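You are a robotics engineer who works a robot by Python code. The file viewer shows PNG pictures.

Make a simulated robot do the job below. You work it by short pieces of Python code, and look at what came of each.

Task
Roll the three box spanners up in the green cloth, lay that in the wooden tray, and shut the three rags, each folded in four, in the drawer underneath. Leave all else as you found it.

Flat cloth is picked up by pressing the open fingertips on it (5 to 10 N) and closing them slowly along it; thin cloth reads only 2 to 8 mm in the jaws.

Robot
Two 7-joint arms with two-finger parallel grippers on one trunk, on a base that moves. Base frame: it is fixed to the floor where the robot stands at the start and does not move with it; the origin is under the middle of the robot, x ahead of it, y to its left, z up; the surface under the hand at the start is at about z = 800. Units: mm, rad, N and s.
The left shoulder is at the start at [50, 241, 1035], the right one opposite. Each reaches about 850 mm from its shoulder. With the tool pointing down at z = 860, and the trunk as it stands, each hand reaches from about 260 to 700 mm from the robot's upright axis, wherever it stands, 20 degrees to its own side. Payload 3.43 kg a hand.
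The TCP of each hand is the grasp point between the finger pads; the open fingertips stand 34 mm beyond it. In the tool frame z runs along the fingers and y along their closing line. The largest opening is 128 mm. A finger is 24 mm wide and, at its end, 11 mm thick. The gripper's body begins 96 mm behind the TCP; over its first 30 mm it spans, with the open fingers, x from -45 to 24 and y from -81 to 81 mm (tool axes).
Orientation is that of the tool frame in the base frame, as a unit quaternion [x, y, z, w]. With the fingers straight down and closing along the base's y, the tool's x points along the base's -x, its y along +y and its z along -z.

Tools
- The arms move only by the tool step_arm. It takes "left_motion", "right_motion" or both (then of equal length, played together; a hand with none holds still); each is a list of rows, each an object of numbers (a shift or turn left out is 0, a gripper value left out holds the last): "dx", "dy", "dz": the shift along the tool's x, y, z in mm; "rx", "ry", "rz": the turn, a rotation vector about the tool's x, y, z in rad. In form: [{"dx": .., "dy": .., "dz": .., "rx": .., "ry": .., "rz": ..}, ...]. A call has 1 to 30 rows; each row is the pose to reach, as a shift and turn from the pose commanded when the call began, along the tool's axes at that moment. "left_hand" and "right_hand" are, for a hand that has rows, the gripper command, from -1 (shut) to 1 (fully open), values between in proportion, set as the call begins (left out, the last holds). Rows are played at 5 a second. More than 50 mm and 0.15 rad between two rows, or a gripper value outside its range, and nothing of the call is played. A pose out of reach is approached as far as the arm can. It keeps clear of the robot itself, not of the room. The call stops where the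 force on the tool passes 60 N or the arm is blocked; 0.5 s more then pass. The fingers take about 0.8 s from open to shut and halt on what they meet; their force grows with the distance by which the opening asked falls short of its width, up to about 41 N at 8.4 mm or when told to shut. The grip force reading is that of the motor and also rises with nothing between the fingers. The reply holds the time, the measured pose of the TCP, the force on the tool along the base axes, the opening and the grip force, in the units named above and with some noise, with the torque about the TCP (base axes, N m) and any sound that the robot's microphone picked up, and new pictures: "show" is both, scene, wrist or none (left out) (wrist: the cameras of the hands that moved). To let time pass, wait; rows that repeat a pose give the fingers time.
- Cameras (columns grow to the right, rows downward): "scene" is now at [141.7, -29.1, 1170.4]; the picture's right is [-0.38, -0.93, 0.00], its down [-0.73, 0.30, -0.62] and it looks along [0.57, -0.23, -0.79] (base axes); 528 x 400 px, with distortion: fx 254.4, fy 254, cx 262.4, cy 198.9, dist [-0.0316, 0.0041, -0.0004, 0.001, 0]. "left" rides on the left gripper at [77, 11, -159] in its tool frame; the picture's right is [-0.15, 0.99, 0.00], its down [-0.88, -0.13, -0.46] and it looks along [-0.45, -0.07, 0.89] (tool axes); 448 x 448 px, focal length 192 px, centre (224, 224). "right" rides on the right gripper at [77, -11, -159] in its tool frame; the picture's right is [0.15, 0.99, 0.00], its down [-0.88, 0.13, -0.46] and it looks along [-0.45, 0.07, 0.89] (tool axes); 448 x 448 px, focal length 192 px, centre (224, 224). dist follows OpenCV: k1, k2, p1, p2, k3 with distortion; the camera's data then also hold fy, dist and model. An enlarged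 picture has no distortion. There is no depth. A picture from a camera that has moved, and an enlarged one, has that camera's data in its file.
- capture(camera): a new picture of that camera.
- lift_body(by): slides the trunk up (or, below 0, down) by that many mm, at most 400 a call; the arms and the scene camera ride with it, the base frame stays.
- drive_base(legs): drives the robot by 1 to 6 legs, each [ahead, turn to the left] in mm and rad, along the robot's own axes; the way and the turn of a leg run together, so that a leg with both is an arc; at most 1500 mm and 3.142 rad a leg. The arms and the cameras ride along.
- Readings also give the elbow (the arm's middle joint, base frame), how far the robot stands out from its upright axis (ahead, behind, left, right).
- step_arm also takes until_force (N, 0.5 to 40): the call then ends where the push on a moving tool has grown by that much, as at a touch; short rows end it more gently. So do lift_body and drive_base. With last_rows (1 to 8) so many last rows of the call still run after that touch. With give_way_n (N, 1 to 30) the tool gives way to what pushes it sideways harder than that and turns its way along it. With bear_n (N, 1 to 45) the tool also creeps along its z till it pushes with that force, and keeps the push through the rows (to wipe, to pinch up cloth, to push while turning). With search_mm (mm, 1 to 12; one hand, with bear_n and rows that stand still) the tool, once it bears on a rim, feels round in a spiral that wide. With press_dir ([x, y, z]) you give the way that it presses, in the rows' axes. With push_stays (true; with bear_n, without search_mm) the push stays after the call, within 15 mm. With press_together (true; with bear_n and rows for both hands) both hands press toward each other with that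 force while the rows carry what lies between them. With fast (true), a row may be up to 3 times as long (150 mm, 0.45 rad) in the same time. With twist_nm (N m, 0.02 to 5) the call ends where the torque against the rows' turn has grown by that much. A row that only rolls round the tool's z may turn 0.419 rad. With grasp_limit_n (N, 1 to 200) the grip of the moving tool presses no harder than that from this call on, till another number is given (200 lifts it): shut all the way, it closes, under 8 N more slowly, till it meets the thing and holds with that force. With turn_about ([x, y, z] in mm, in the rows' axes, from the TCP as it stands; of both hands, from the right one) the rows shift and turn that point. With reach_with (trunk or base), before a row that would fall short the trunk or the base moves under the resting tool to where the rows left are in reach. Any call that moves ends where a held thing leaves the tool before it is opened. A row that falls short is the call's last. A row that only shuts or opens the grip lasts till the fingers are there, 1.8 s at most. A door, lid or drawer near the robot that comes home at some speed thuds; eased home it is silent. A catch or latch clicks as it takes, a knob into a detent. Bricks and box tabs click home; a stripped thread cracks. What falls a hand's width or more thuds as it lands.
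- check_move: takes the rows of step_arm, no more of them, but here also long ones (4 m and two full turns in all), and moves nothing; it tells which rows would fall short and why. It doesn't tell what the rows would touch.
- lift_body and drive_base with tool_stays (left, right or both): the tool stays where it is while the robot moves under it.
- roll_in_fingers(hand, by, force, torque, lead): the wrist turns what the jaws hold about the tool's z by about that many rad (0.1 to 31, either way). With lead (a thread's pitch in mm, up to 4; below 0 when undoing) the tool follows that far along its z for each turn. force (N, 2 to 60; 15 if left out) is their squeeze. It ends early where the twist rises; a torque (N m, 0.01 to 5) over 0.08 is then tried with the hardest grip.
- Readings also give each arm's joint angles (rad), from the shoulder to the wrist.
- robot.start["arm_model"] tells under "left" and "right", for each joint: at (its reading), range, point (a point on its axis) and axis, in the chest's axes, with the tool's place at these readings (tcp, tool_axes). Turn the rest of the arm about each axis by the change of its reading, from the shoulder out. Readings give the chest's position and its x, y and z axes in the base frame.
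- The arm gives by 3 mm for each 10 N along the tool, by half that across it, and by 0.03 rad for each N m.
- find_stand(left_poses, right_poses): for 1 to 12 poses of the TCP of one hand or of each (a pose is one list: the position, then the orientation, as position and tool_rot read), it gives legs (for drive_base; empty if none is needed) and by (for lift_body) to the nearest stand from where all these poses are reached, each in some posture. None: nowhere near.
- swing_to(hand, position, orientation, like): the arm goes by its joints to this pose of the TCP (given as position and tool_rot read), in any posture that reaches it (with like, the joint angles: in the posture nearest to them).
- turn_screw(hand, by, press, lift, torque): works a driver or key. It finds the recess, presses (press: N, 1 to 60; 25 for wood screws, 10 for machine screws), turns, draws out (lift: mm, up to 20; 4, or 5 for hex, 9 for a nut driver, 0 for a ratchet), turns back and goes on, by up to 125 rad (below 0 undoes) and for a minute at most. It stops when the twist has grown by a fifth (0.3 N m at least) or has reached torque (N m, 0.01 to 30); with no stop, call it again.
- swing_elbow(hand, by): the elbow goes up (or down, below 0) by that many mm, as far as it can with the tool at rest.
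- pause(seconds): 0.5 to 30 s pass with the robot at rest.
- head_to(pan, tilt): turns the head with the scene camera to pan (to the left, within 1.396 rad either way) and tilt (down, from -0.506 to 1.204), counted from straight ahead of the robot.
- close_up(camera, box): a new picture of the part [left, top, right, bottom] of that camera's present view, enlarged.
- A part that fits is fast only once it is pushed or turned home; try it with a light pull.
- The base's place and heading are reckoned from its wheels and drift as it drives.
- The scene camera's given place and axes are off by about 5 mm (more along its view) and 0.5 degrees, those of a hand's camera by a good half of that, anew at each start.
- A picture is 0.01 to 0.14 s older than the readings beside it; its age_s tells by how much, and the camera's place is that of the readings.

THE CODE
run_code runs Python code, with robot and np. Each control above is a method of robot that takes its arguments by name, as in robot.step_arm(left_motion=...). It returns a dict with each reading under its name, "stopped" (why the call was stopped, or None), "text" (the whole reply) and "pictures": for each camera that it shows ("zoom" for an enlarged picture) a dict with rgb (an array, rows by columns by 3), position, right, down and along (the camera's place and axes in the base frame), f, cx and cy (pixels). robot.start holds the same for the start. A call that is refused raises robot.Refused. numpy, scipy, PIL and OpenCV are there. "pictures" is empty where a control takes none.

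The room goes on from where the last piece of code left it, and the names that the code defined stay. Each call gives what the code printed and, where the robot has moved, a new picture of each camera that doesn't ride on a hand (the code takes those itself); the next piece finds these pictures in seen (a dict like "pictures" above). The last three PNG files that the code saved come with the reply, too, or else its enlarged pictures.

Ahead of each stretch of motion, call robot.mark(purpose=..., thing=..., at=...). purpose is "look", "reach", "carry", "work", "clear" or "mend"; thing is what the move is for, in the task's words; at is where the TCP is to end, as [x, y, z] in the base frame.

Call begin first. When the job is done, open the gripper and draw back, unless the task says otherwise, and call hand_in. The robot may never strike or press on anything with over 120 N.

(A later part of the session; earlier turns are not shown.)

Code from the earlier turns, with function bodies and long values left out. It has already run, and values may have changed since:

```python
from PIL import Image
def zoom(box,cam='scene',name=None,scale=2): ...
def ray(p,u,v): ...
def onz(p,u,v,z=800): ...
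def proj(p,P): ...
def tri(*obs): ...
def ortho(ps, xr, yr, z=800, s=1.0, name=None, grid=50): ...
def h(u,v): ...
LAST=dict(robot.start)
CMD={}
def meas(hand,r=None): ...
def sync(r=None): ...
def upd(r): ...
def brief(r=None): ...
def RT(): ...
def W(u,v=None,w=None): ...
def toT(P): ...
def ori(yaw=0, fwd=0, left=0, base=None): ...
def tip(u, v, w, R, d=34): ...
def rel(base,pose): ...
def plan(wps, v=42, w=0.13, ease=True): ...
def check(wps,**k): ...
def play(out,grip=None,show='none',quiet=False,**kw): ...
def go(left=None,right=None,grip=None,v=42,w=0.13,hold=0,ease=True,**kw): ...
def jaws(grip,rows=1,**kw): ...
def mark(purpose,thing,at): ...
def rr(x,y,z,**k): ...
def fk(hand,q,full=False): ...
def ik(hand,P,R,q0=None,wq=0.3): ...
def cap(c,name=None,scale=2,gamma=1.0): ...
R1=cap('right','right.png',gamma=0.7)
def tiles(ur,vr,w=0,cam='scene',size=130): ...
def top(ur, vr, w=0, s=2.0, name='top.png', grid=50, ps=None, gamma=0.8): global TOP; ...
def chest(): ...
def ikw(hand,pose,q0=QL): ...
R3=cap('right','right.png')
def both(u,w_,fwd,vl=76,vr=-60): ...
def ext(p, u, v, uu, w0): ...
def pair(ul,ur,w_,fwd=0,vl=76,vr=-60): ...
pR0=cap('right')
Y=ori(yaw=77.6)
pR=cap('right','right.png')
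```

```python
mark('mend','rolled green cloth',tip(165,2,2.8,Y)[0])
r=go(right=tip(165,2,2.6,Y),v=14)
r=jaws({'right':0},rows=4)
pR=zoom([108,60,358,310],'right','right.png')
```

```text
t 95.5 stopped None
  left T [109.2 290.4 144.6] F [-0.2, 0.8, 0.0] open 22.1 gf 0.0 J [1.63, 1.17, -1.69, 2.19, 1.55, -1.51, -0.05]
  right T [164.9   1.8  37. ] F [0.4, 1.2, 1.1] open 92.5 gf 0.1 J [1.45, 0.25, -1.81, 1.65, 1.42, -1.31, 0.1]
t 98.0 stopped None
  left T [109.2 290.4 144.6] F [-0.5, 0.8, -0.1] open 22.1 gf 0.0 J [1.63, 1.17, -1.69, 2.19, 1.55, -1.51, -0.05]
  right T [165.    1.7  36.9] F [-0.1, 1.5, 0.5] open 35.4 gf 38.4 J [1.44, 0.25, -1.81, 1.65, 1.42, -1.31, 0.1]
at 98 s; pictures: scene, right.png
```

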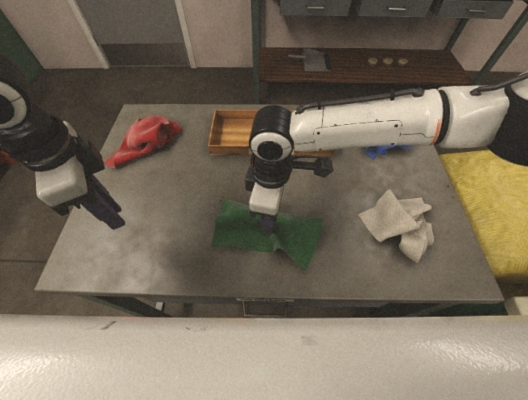

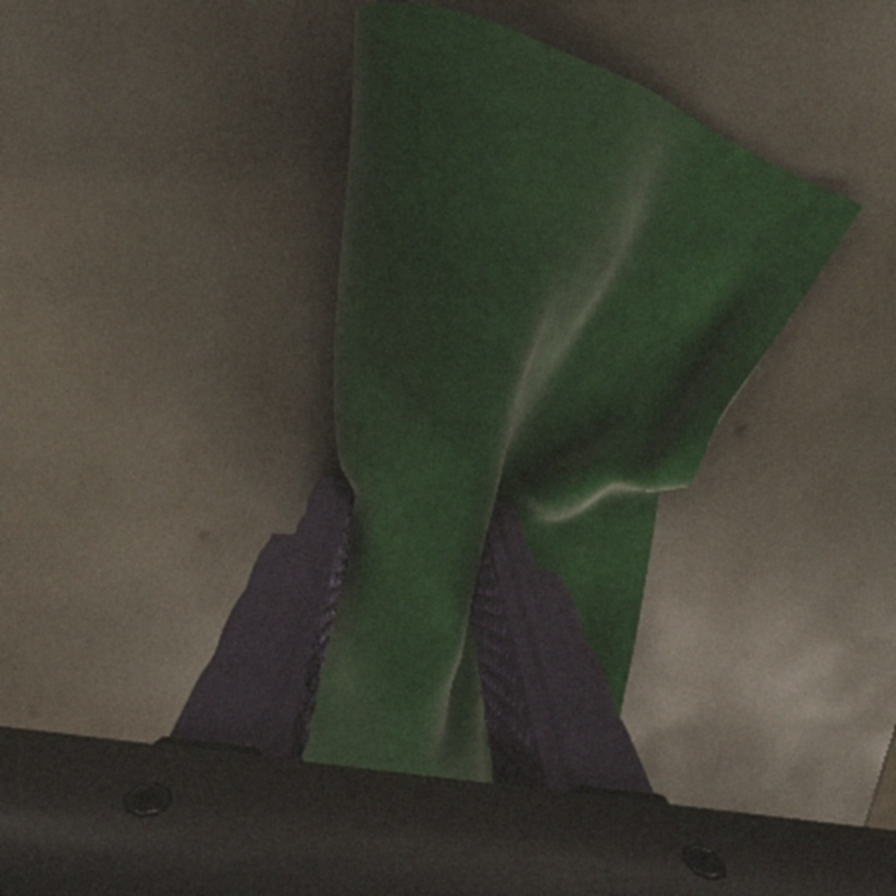

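```python
turn=[tip(167,1,22,ori(yaw=70)),tip(195,-12,25,ori(yaw=-10)),tip(235,-24,30,ori(yaw=-88,fwd=2))]
print(check({'right':turn+[tip(300,-26,66,ori(yaw=-90,fwd=7)),tip(385,-27,56,ori(yaw=-90,fwd=13)),tip(448,-28,18,ori(yaw=-90,fwd=18))]}))
mark('carry','rolled green cloth',tip(448,-28,18,ori(yaw=-90,fwd=18))[0])
r=go(right=turn,w=0.135,v=12)
pR=cap('right','right.png')
zoom([205,140,345,245],'scene','z.png');
```

```text
every row is in reach
t 103.3 stopped None
  left T [109.3 290.4 144.6] F [0.2, 0.4, 0.6] open 22.1 gf 0.1 J [1.62, 1.17, -1.69, 2.19, 1.55, -1.51, -0.05]
  right T [233.7 -24.   63.6] F [-2.6, -0.1, -3.2] open 21.1 gf 37.7 J [1.42, 0.3, -1.67, 1.49, 1.4, -1.4, 2.78]
at 103 s; pictures: scene, right.png, z.png
```

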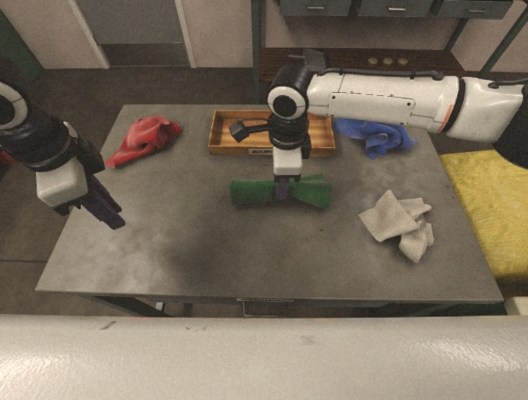

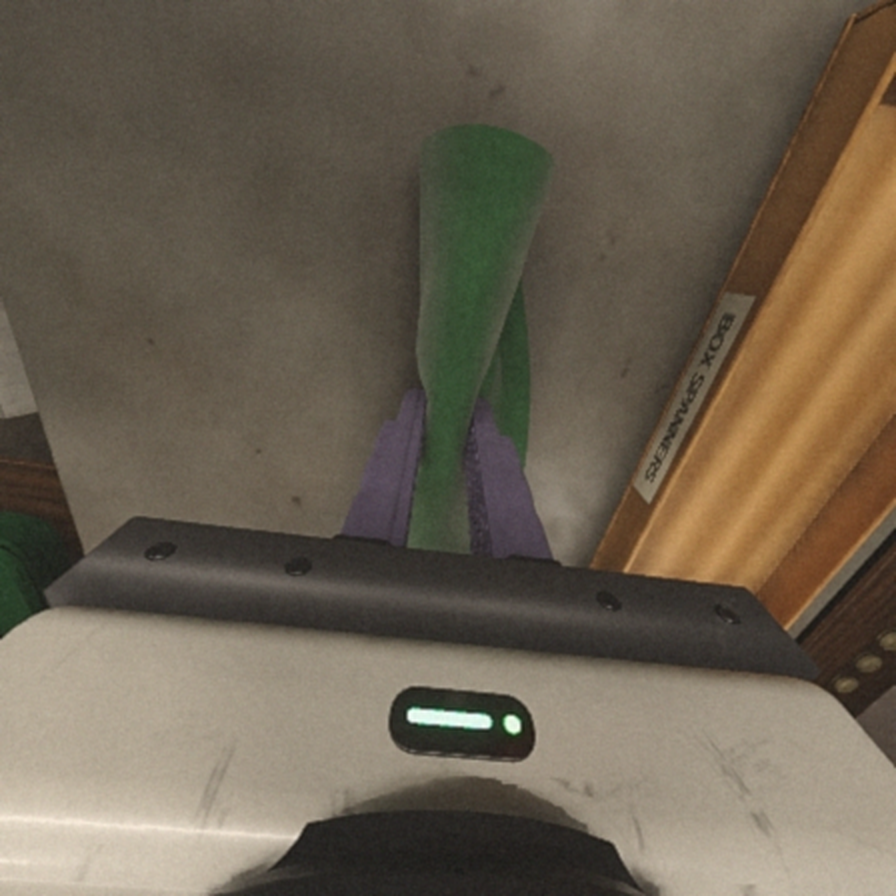

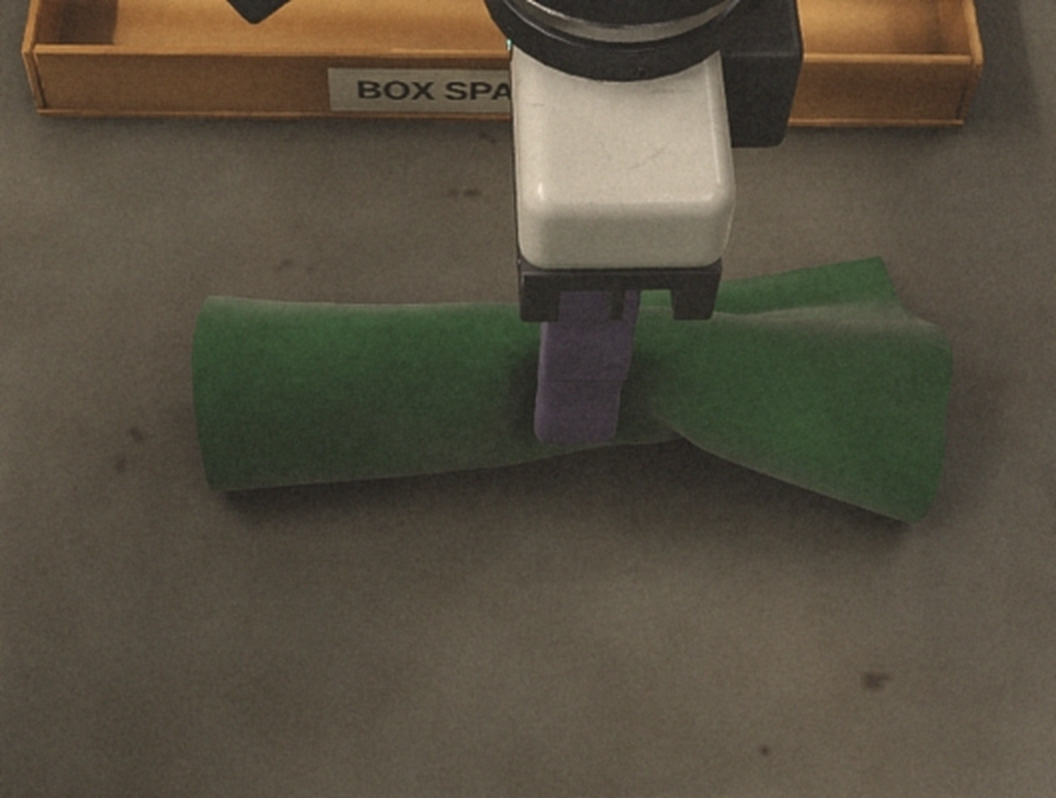

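```python
path=[tip(270,-24,66,ori(yaw=-90,fwd=5)),tip(340,-24,72,ori(yaw=-90,fwd=11)),tip(400,-24,66,ori(yaw=-90,fwd=16)),tip(438,-24,46,ori(yaw=-90,fwd=20)),tip(462,-24,28,ori(yaw=-90,fwd=23))]
print(check({'right':path+[tip(468,-24,14,ori(yaw=-90,fwd=23))]}))
mark('carry','rolled green cloth',path[-1][0])
r=go(right=path,v=[24,28,24,16,12])
pR=cap('right','right.png')
zoom([205,90,345,195],'scene','z.png');
```

```text
every row is in reach
t 106.4 stopped None
  left T [109.  290.4 144.6] F [-0.1, -0.1, -0.3] open 22.1 gf 0.1 J [1.62, 1.17, -1.69, 2.19, 1.55, -1.51, -0.05]
  right T [449.  -23.1  61.8] F [-1.7, 0.8, 2.6] open 21.1 gf 38.2 J [1.38, -0.07, -1.66, 0.55, 1.25, -1.06, 2.32]
at 107 s; pictures: scene, right.png, z.png
```

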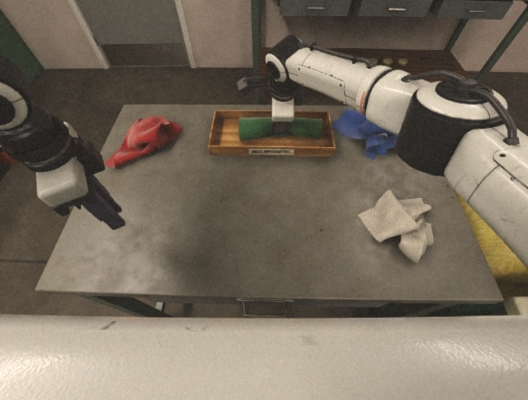

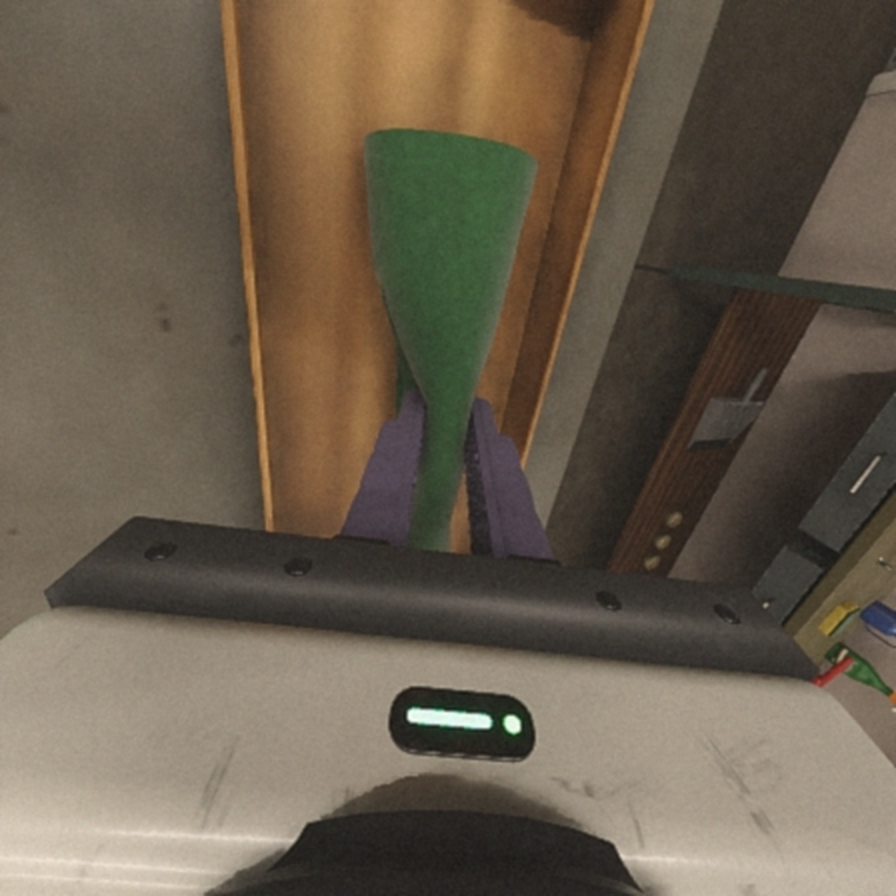

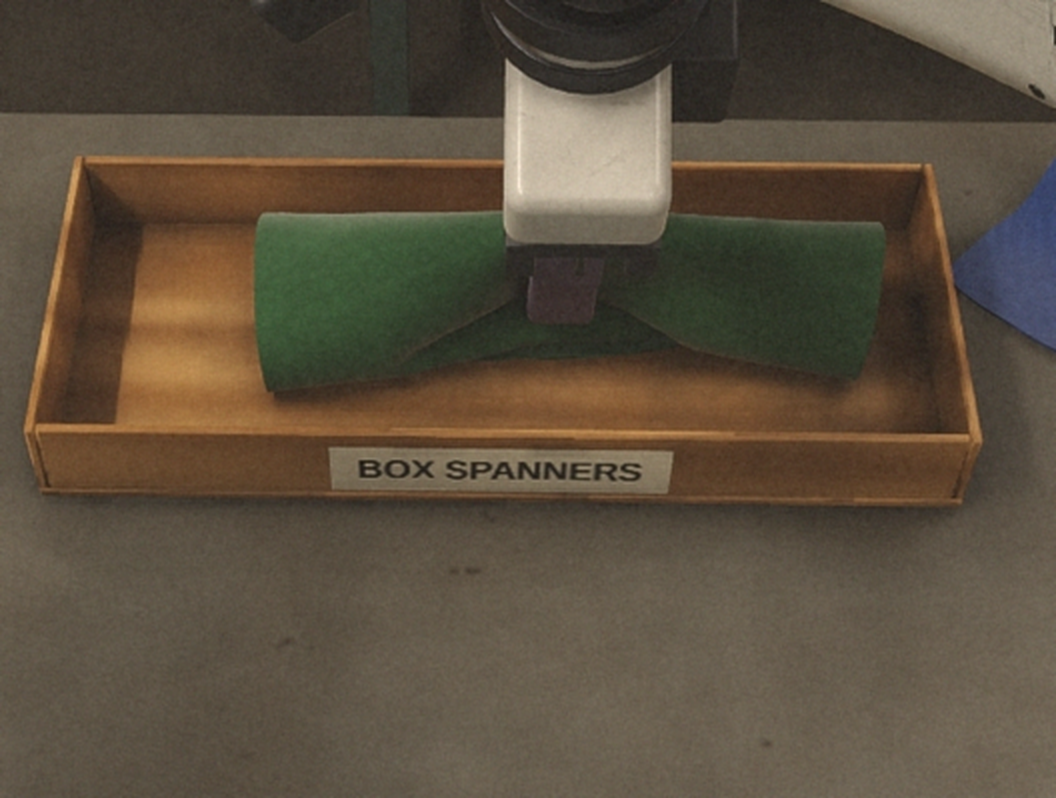

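```python
mark('clear','rolled green cloth',tip(330,-150,110,ori(yaw=-30))[0])
r=play({'right':[tip(461,-24,29,ori(yaw=-90,fwd=23))]*3},{'right':60},quiet=True)
path=[tip(445,-25,70,ori(yaw=-90,fwd=22)),tip(380,-80,110,ori(yaw=-70,fwd=12)),tip(290,-170,130,ori(yaw=-20))]
print(check({'right':path}))
r=go(right=path,v=[22,42,42])
zoom([205,90,345,195],'scene','z.png'); pR=cap('right','right.png')
```

```text
every row is in reach
t 110.5 stopped None
  left T [109.2 290.5 144.5] F [-0.6, 0.4, 0.0] open 22.1 gf 0.0 J [1.62, 1.17, -1.69, 2.19, 1.55, -1.5, -0.05]
  right T [ 289.7 -169.4  164.3] F [1.1, 1.2, -0.4] open 60.2 gf 0.1 J [1.59, 0.6, -1.59, 1.44, 1.58, -1.57, 1.21]
at 111 s; pictures: scene, z.png, right.png
```

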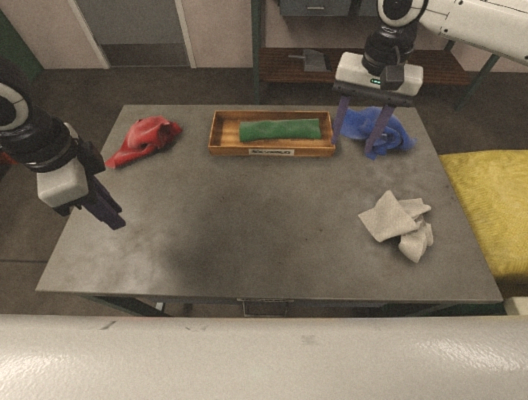

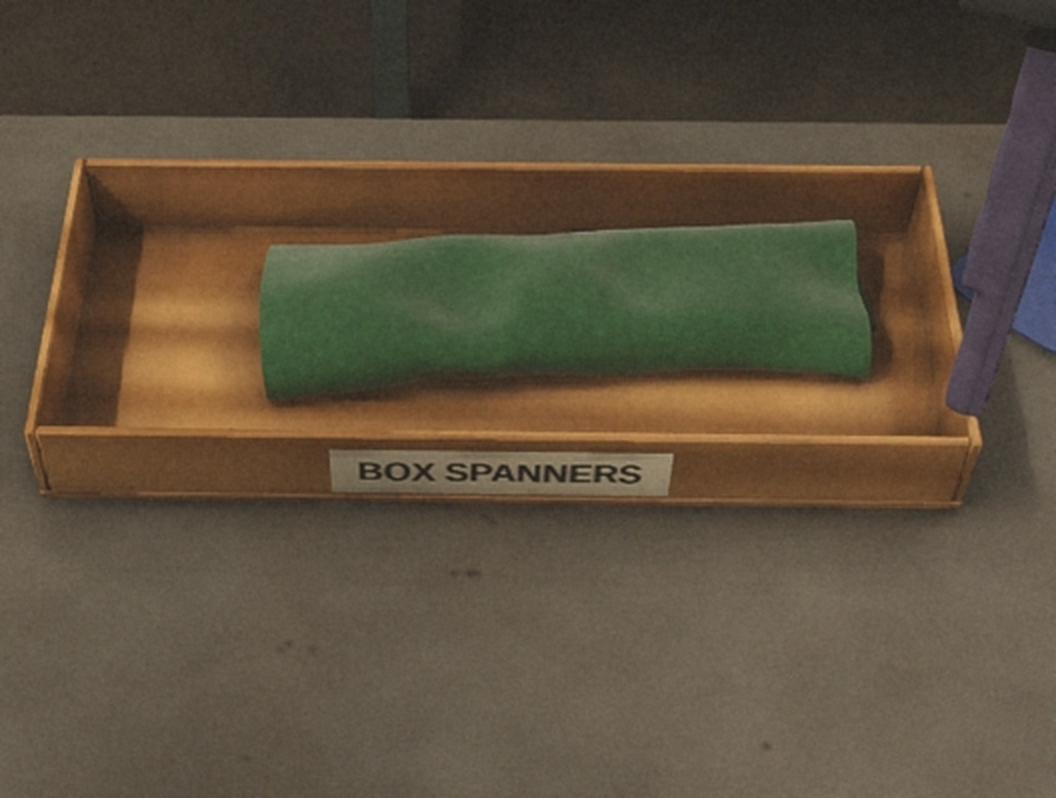

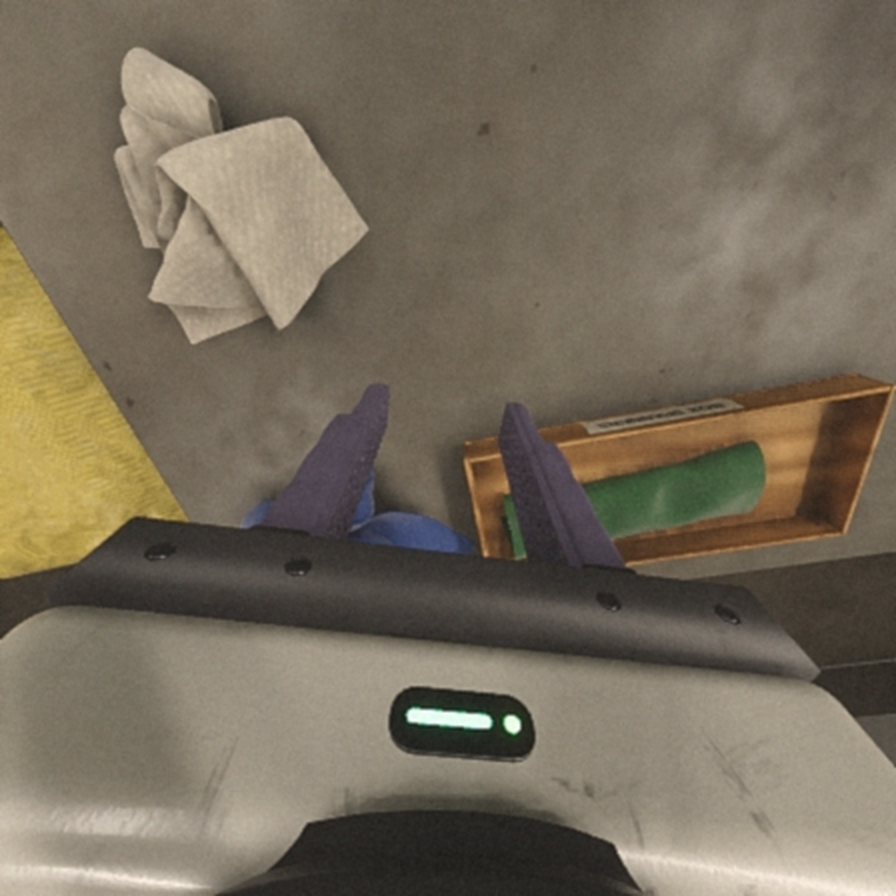

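```python
pR=zoom([40,10,200,180],'right','right.png')
pS=zoom([350,180,445,270],'scene','z.png')
_=top((40,290),(-420,-180),w=15,s=4,name='a.png',grid=10)
```

```text
at 111 s; pictures: right.png, z.png, a.png
```

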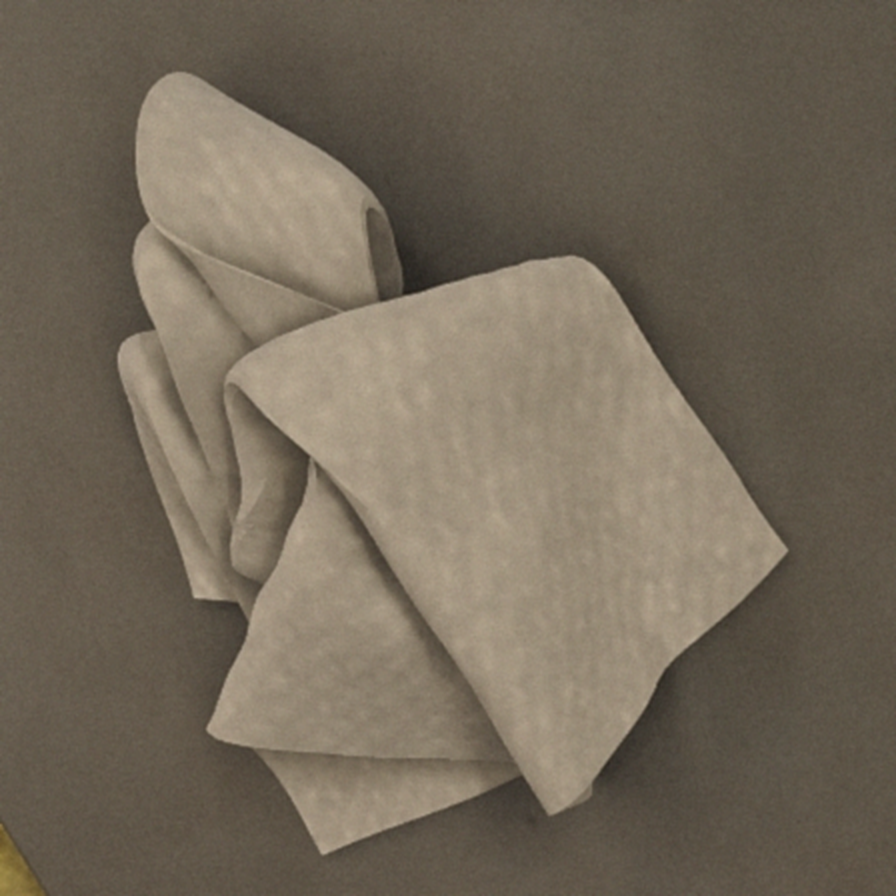

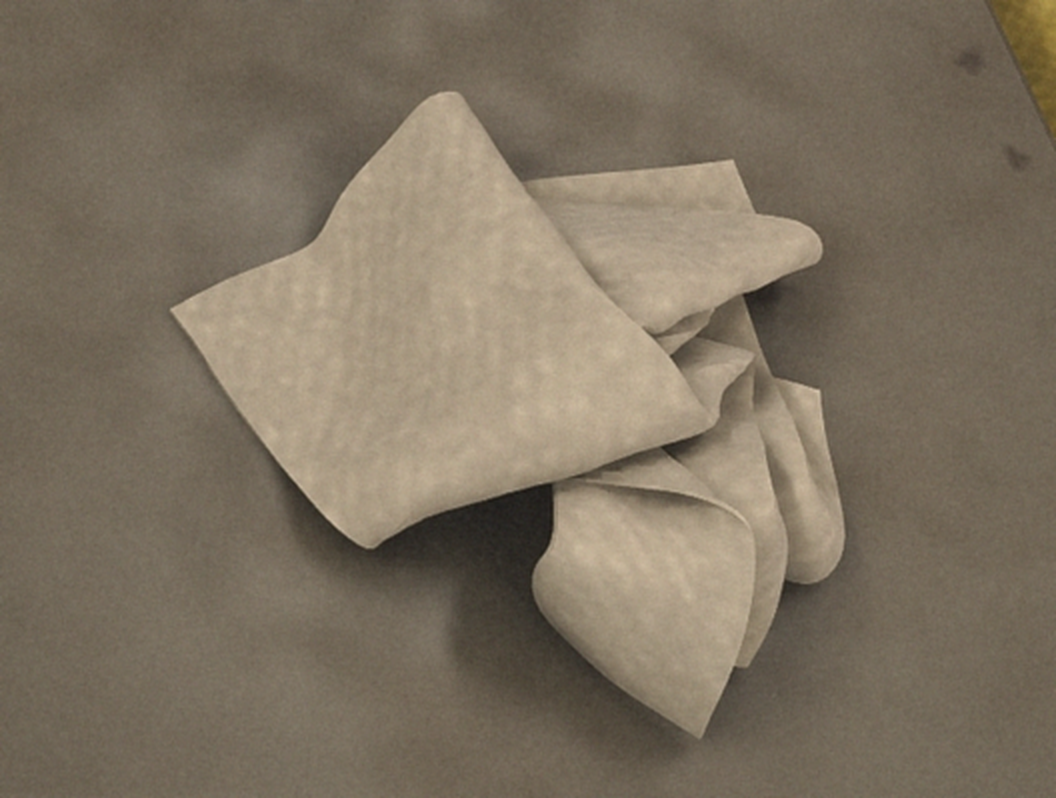

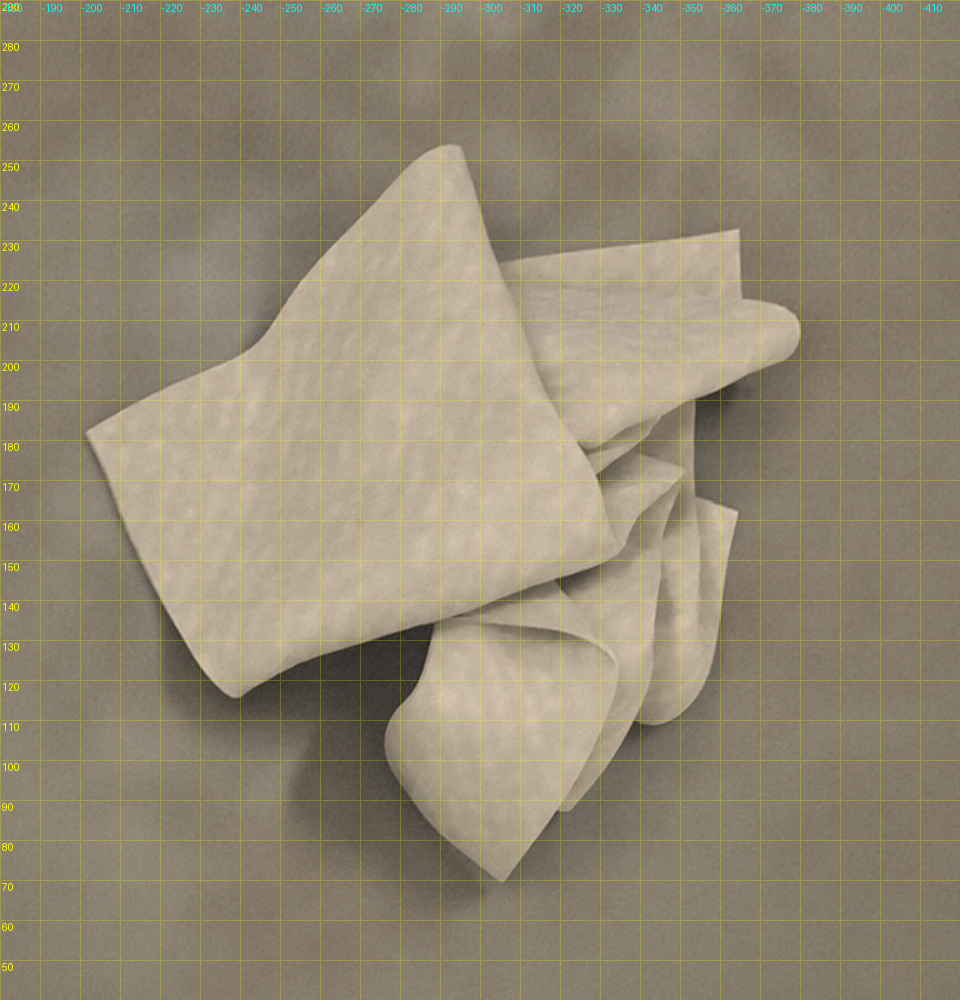

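```python
pL=cap('left'); 
def save(p,name,scale=2,gamma=0.75):
    im=Image.fromarray(np.clip((p['rgb']/255.)**gamma*255,0,255).astype(np.uint8)); im.resize((int(im.width*scale),int(im.height*scale)),Image.LANCZOS).save(name)
pLz=zoom([0,100,170,310],'left'); save(pLz,'left.png'); save(pR0,'right.png'); save(R1,'b.png')
print(toT(pLz['position']),toT(pR0['position']))
```

```text
[ 81.3 362.3 303.4] [ 71.1 -54.7 194.7]
at 111 s; pictures: left.png, right.png, b.png
```

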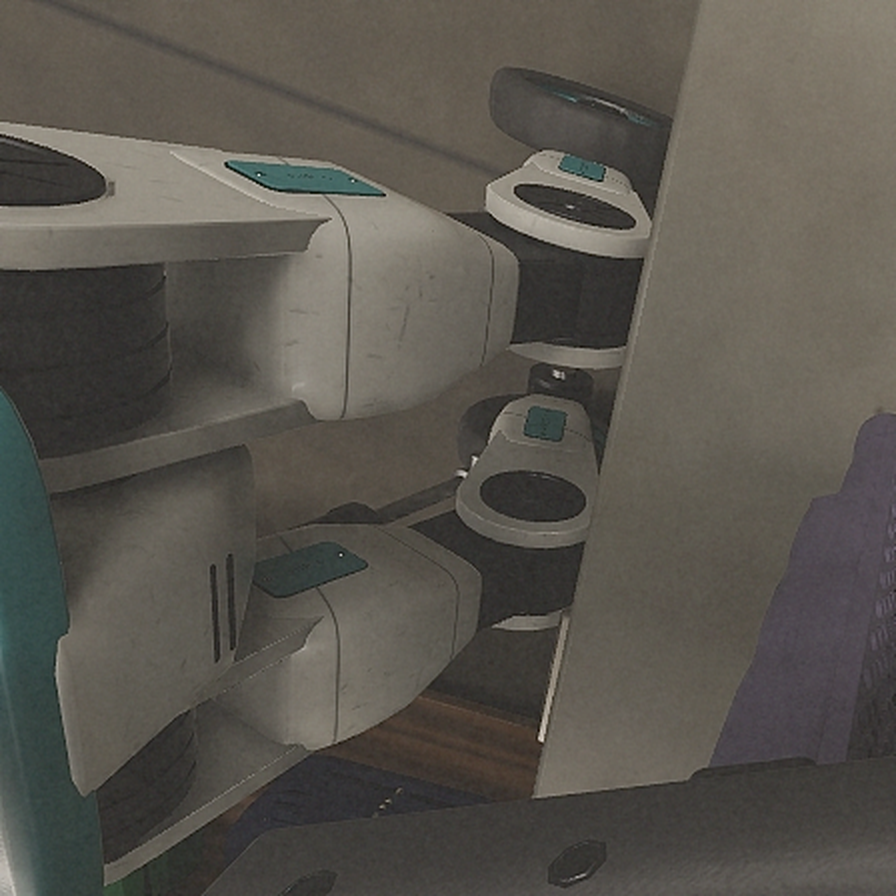

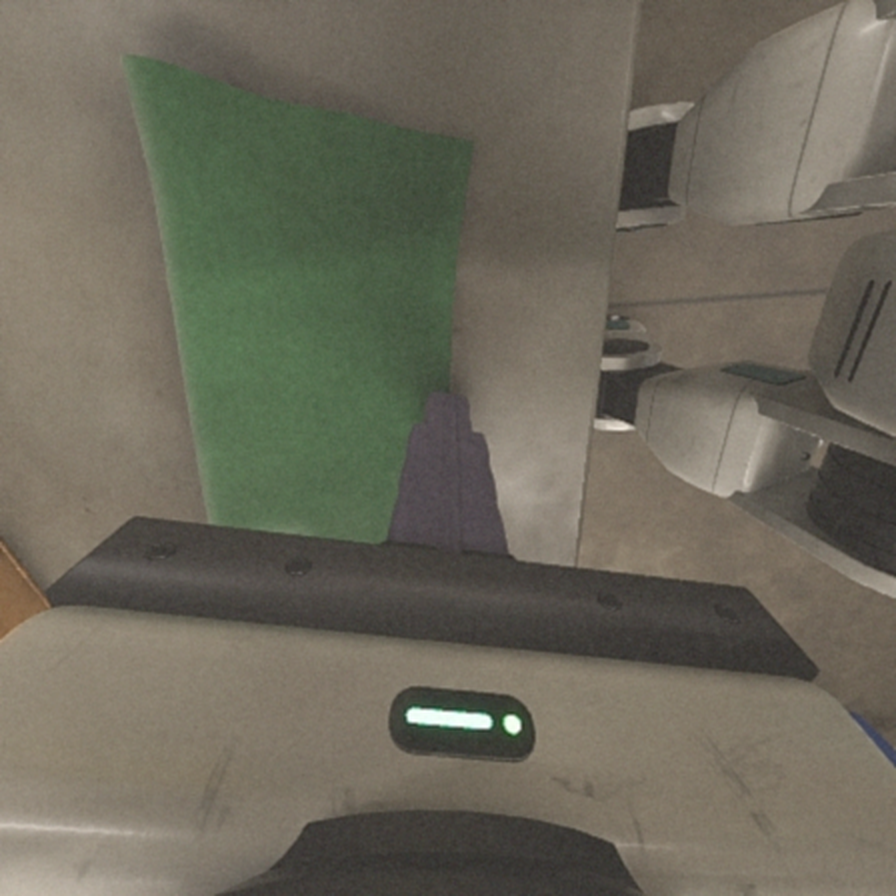

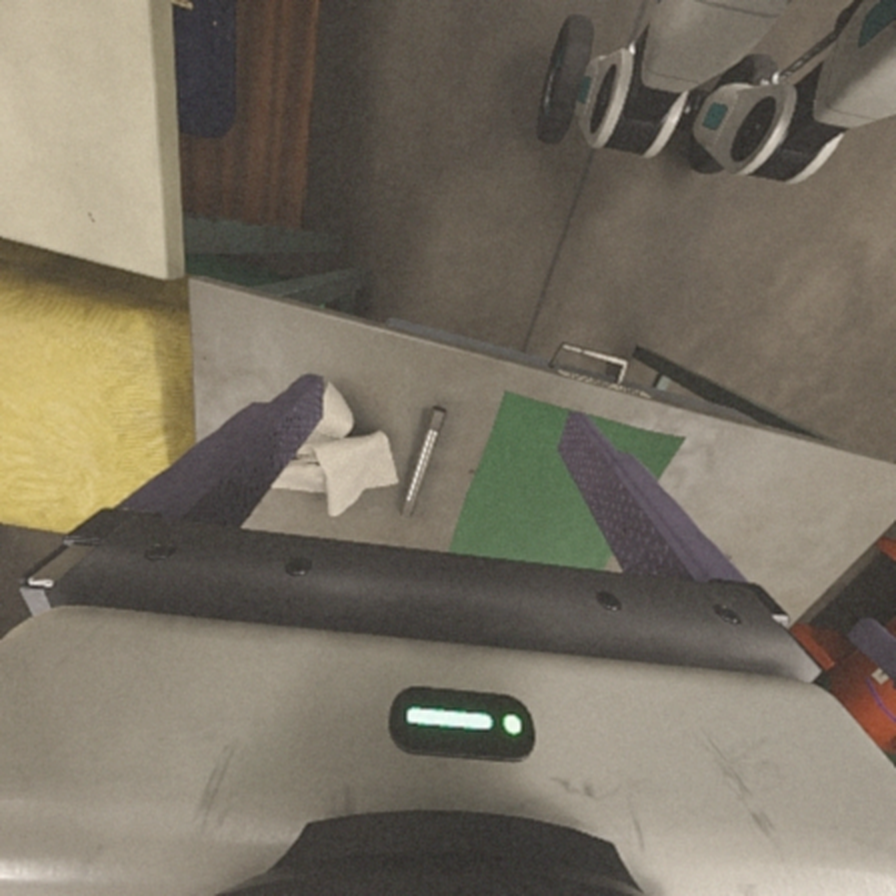

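```python
def t2(*obs):
    X,res=tri(*[(p,*h(u,v)) for p,u,v in obs]); return toT(X),res
print('slit lower, right end',t2((pLz,233,648),(pR0,868,283)))
print('slit lower, left end',t2((pLz,231,555),(pR0,837,376)))
print('L thigh seam inner',t2((pLz,345,418),(pR0,745,392)))
print('L thigh seam outer',t2((pLz,335,197),(pR0,717,493)))
print('L thigh low seam inner',t2((pLz,483,366),(pR0,656,378)))
print('R thigh seam inner',t2((pLz,325,605),(pR0,790,215)))
print('handle',t2((pLz,541,740),(R3,686,115)))
for nm,a,b in [('A',(171,309),(788,550)),('B',(734,160),(324,854)),('C',(821,390),(193,598)),('fold far',(447,92),(552,814)),('fold near',(370,548),(585,260))]:
    print(nm,t2((pS,*a),(pR,*b)))
```

```text
slit lower, right end (array([-185. ,  -19.7,  -62.6]), array([3.1, 3.1]))
slit lower, left end (array([-188. ,   39.6,  -63.6]), array([1.8, 1.8]))
L thigh seam inner (array([-194.4,   82.1, -153.4]), array([0.5, 0.5]))
L thigh seam outer (array([-208.5,  204.4, -164.3]), array([2.9, 2.9]))
L thigh low seam inner (array([-164.5,   96.6, -253.7]), array([2.5, 2.5]))
R thigh seam inner (array([-198.9,  -61.7, -159.4]), array([3.6, 3.6]))
handle (array([-25.4, -36.8, -73.2]), array([1.2, 1.2]))
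A (array([ 188.5, -206.5,    4.1]), array([0., 0.]))
B (array([ 238.7, -371.3,    5.8]), array([0.3, 0.3]))
C (array([ 166.9, -371.5,    6.1]), array([0.1, 0.1]))
fold far (array([ 239.2, -281.4,   35.8]), array([1.8, 1.8]))
fold near (array([ 119.1, -239.1,    8.5]), array([2.8, 2.8]))
at 111 s; pictures: none, as the robot has not moved
```

```python
def tipT(hand,cmd=False):
    p,R=CMD[hand] if cmd else meas(hand); return toT(p+R.apply([0,0,34]))
def shift(pose,du=0,dv=0,dw=0): return (pose[0]+RT().apply([du,dv,dw]),pose[1])
def pinch(poses,N=7.5,w0=1.8,limit=25):
    # poses: {hand: pose with the tips at w=0}; hands stand a little above
    F0={hd:LAST[hd+'_contact_force'][2] for hd in poses}
    r=go(**{hd:shift(p,dw=w0-2.3) for hd,p in poses.items()},v=5,hold=1,quiet=True)
    new={}
    for hd,p in poses.items():
        F=r[hd+'_contact_force'][2]-F0[hd]; d=tipT(hd)[2]-tipT(hd,True)[2]
        k=float(np.clip(F/max(d,0.5),2.0,3.5)); dz=float(np.clip((N-F)/k,-4,3))
        print(hd,'touch w',round(tipT(hd)[2],1),'F',round(F,1),'more',round(dz,1))
        new[hd]=[shift(CMD[hd],dw=-dz)]*4
    return play(new,{hd:0 for hd in poses},grasp_limit_n=limit)
Y=ori(yaw=-22); g=tip(182.5,-222.5,0,Y)
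mark('reach','white rag',g[0])
r=go(right=[shift(g,du=15,dw=55),shift(g,dw=14)],grip={'right':24},v=[42,22],quiet=True)
pR=zoom([150,120,300,270],'right','right.png')
_=top((140,240),(-280,-170),w=1.5,s=6,name='a.png',grid=10,ps=pR)
```

```text
at 112 s; pictures: scene, right.png, a.png
```

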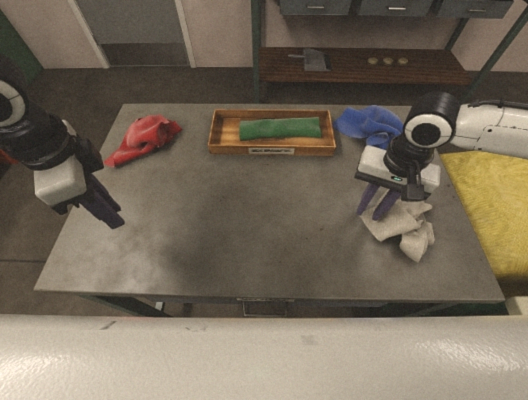

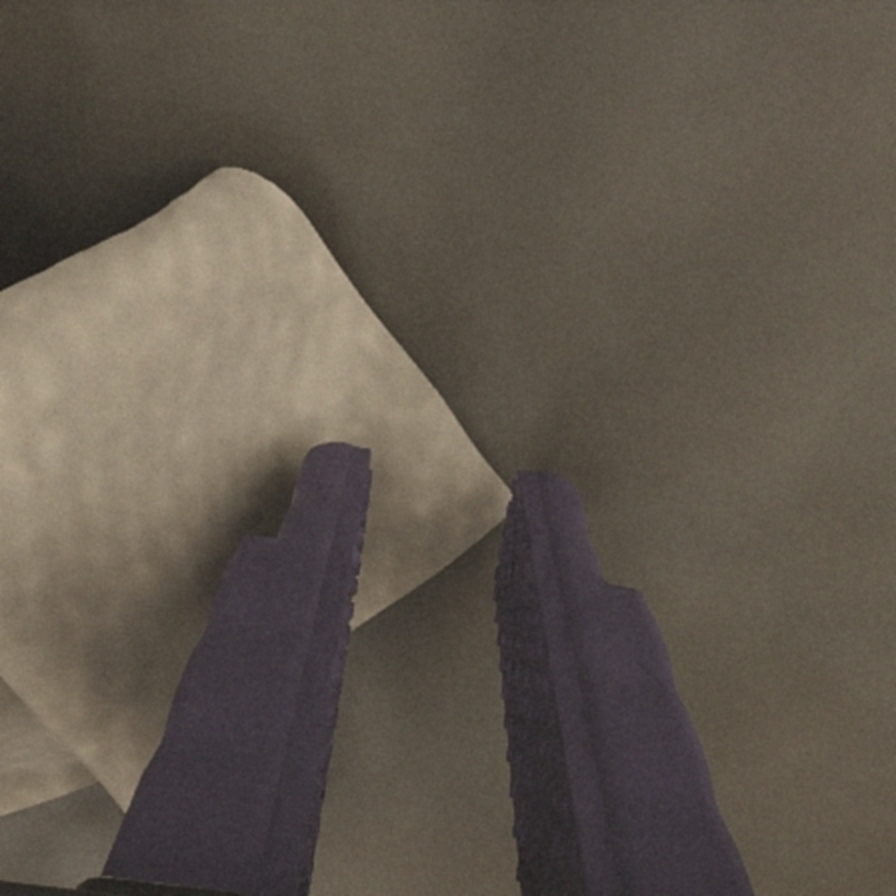

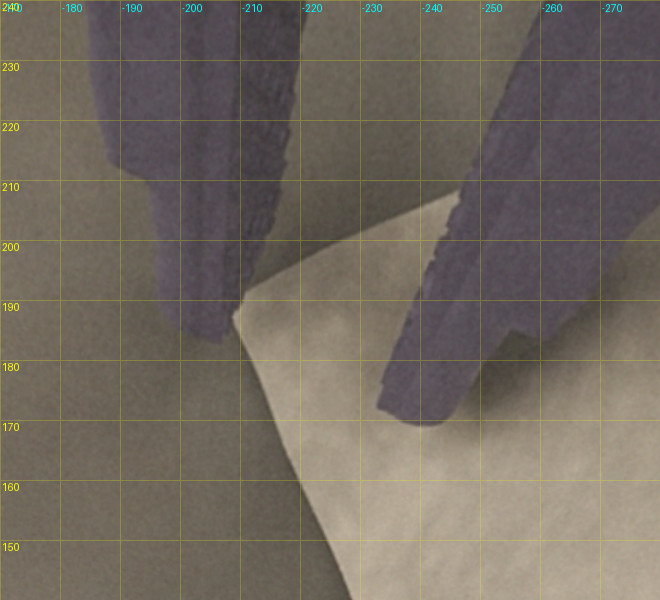

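```python
g=tip(182,-224,0,Y)
r=pinch({'right':g})
pR=zoom([150,120,300,270],'right','right.png')
```

```text
right touch w 1.6 F 3.4 more 2.0
t 114.8 stopped None
  left T [108.7 290.6 144.5] F [-0.1, -0.3, -0.4] open 22.1 gf 0.1 J [1.63, 1.17, -1.68, 2.19, 1.56, -1.51, -0.05]
  right T [ 183.  -223.4   35.4] F [-2.0, -0.2, 9.9] open 2.0 gf 40.6 J [1.39, 0.91, -1.74, 1.88, 1.36, -1.31, 1.41]
at 115 s; pictures: scene, right.png
```

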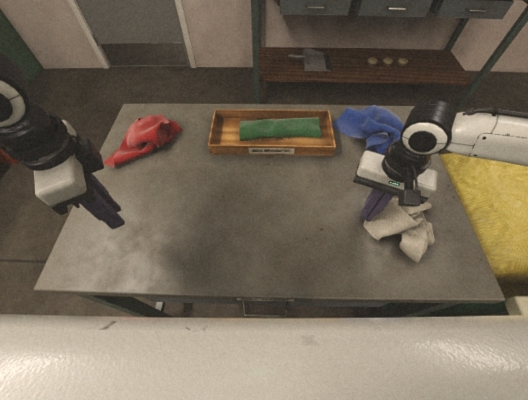

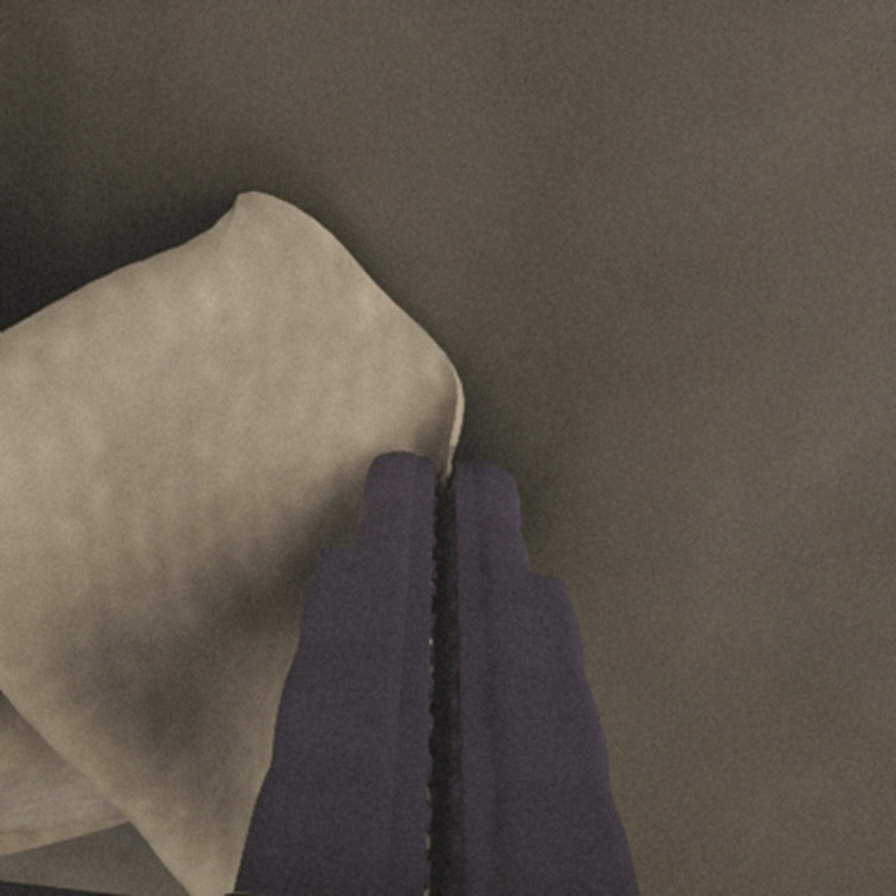

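```python
path=[tip(180,-230,80,ori(yaw=-20)),tip(185,-200,230,ori(yaw=0,fwd=10,left=8)),tip(200,-90,390,ori(yaw=30,fwd=28,left=22))]
print(check({'right':path}))
q,e,ea,el=ikw('right',path[-1]); print(np.round(q,2).tolist(),e,el)
```

```text
every row is in reach
[2.06, 0.88, -1.35, 2.06, 1.78, -1.42, 0.78] 0.0008910860614782279 [  -2.1 -454.6  496.7]
at 115 s; pictures: scene
```

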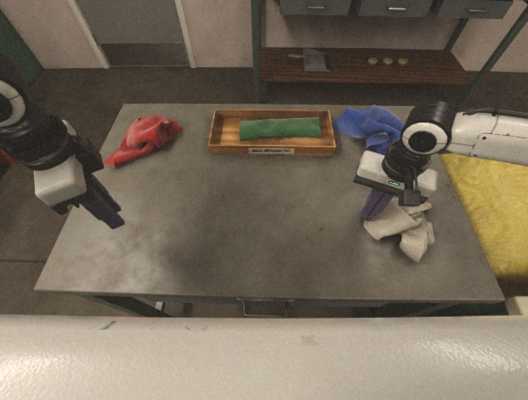

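```python
mark('work','white rag',path[-1][0])
r=go(right=path,v=[30,42,42])
pS=zoom([220,0,440,260],'scene','z.png'); pL=cap('left','left.png'); pR=cap('right','right.png')
```

```text
t 117.8 stopped None
  left T [109.1 290.3 144.6] F [1.4, 0.6, 0.5] open 22.1 gf 0.1 J [1.62, 1.17, -1.69, 2.19, 1.55, -1.51, -0.05]
  right T [ 183.5 -101.7  418.2] F [-0.6, -2.1, -0.9] open 2.4 gf 25.8 J [1.97, 0.87, -1.25, 2.07, 1.74, -1.47, 0.8]
at 119 s; pictures: scene, z.png, left.png, right.png
```

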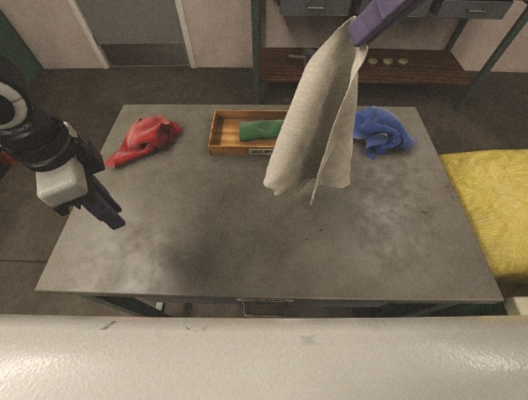

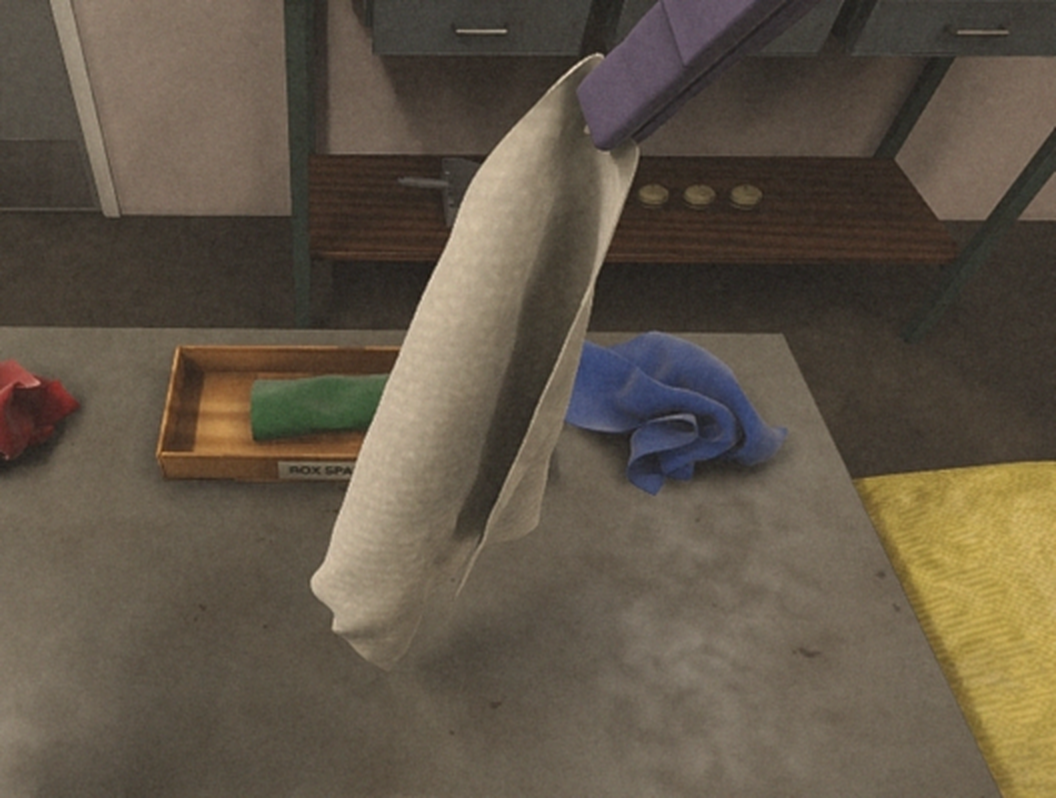

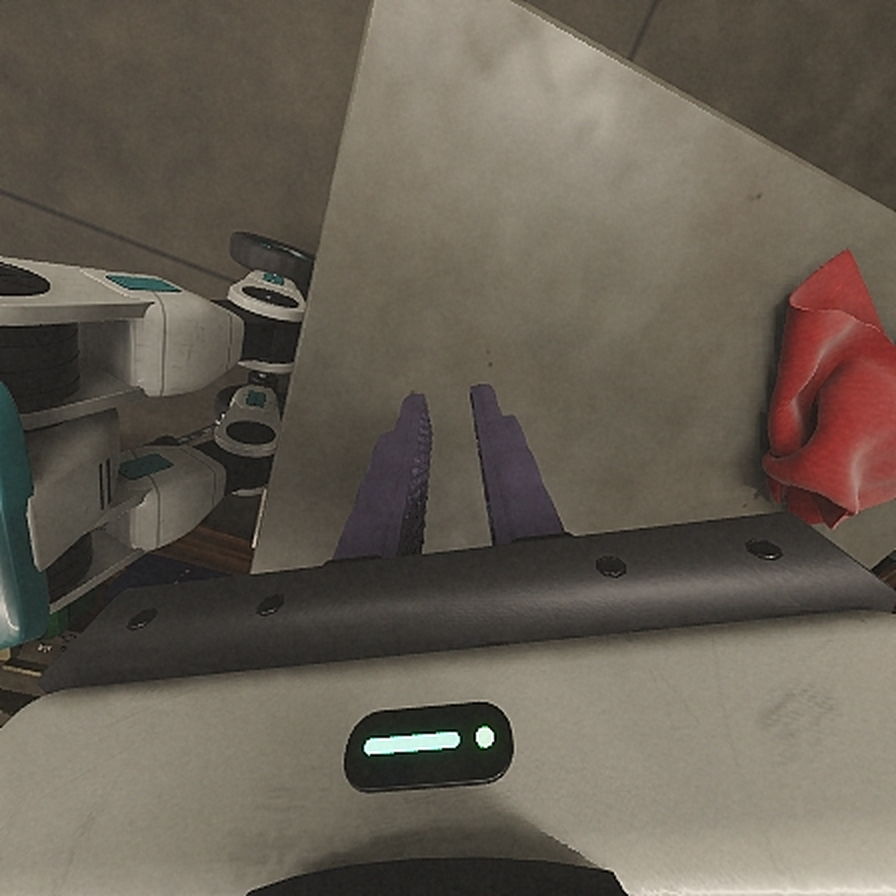

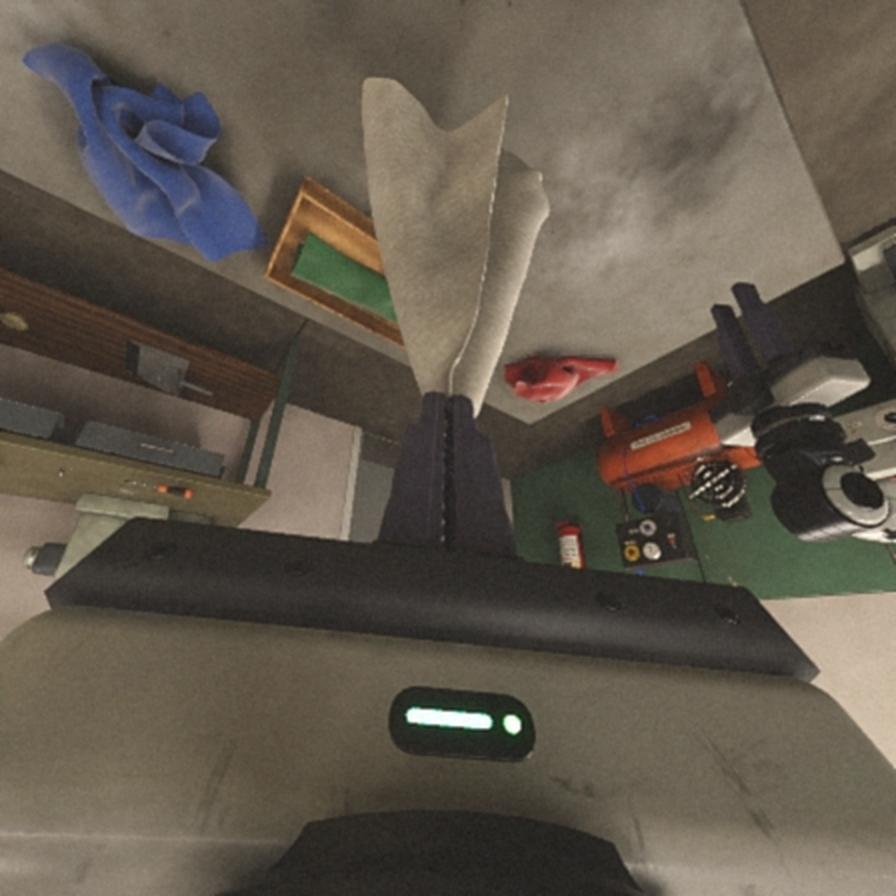

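```python
pS=zoom([250,120,370,230],'scene','z.png'); pR=zoom([170,20,290,140],'right','right.png')
pL=cap('left')
print(LAST['t'])
```

```text
117.8
at 123 s; pictures: z.png, right.png
```

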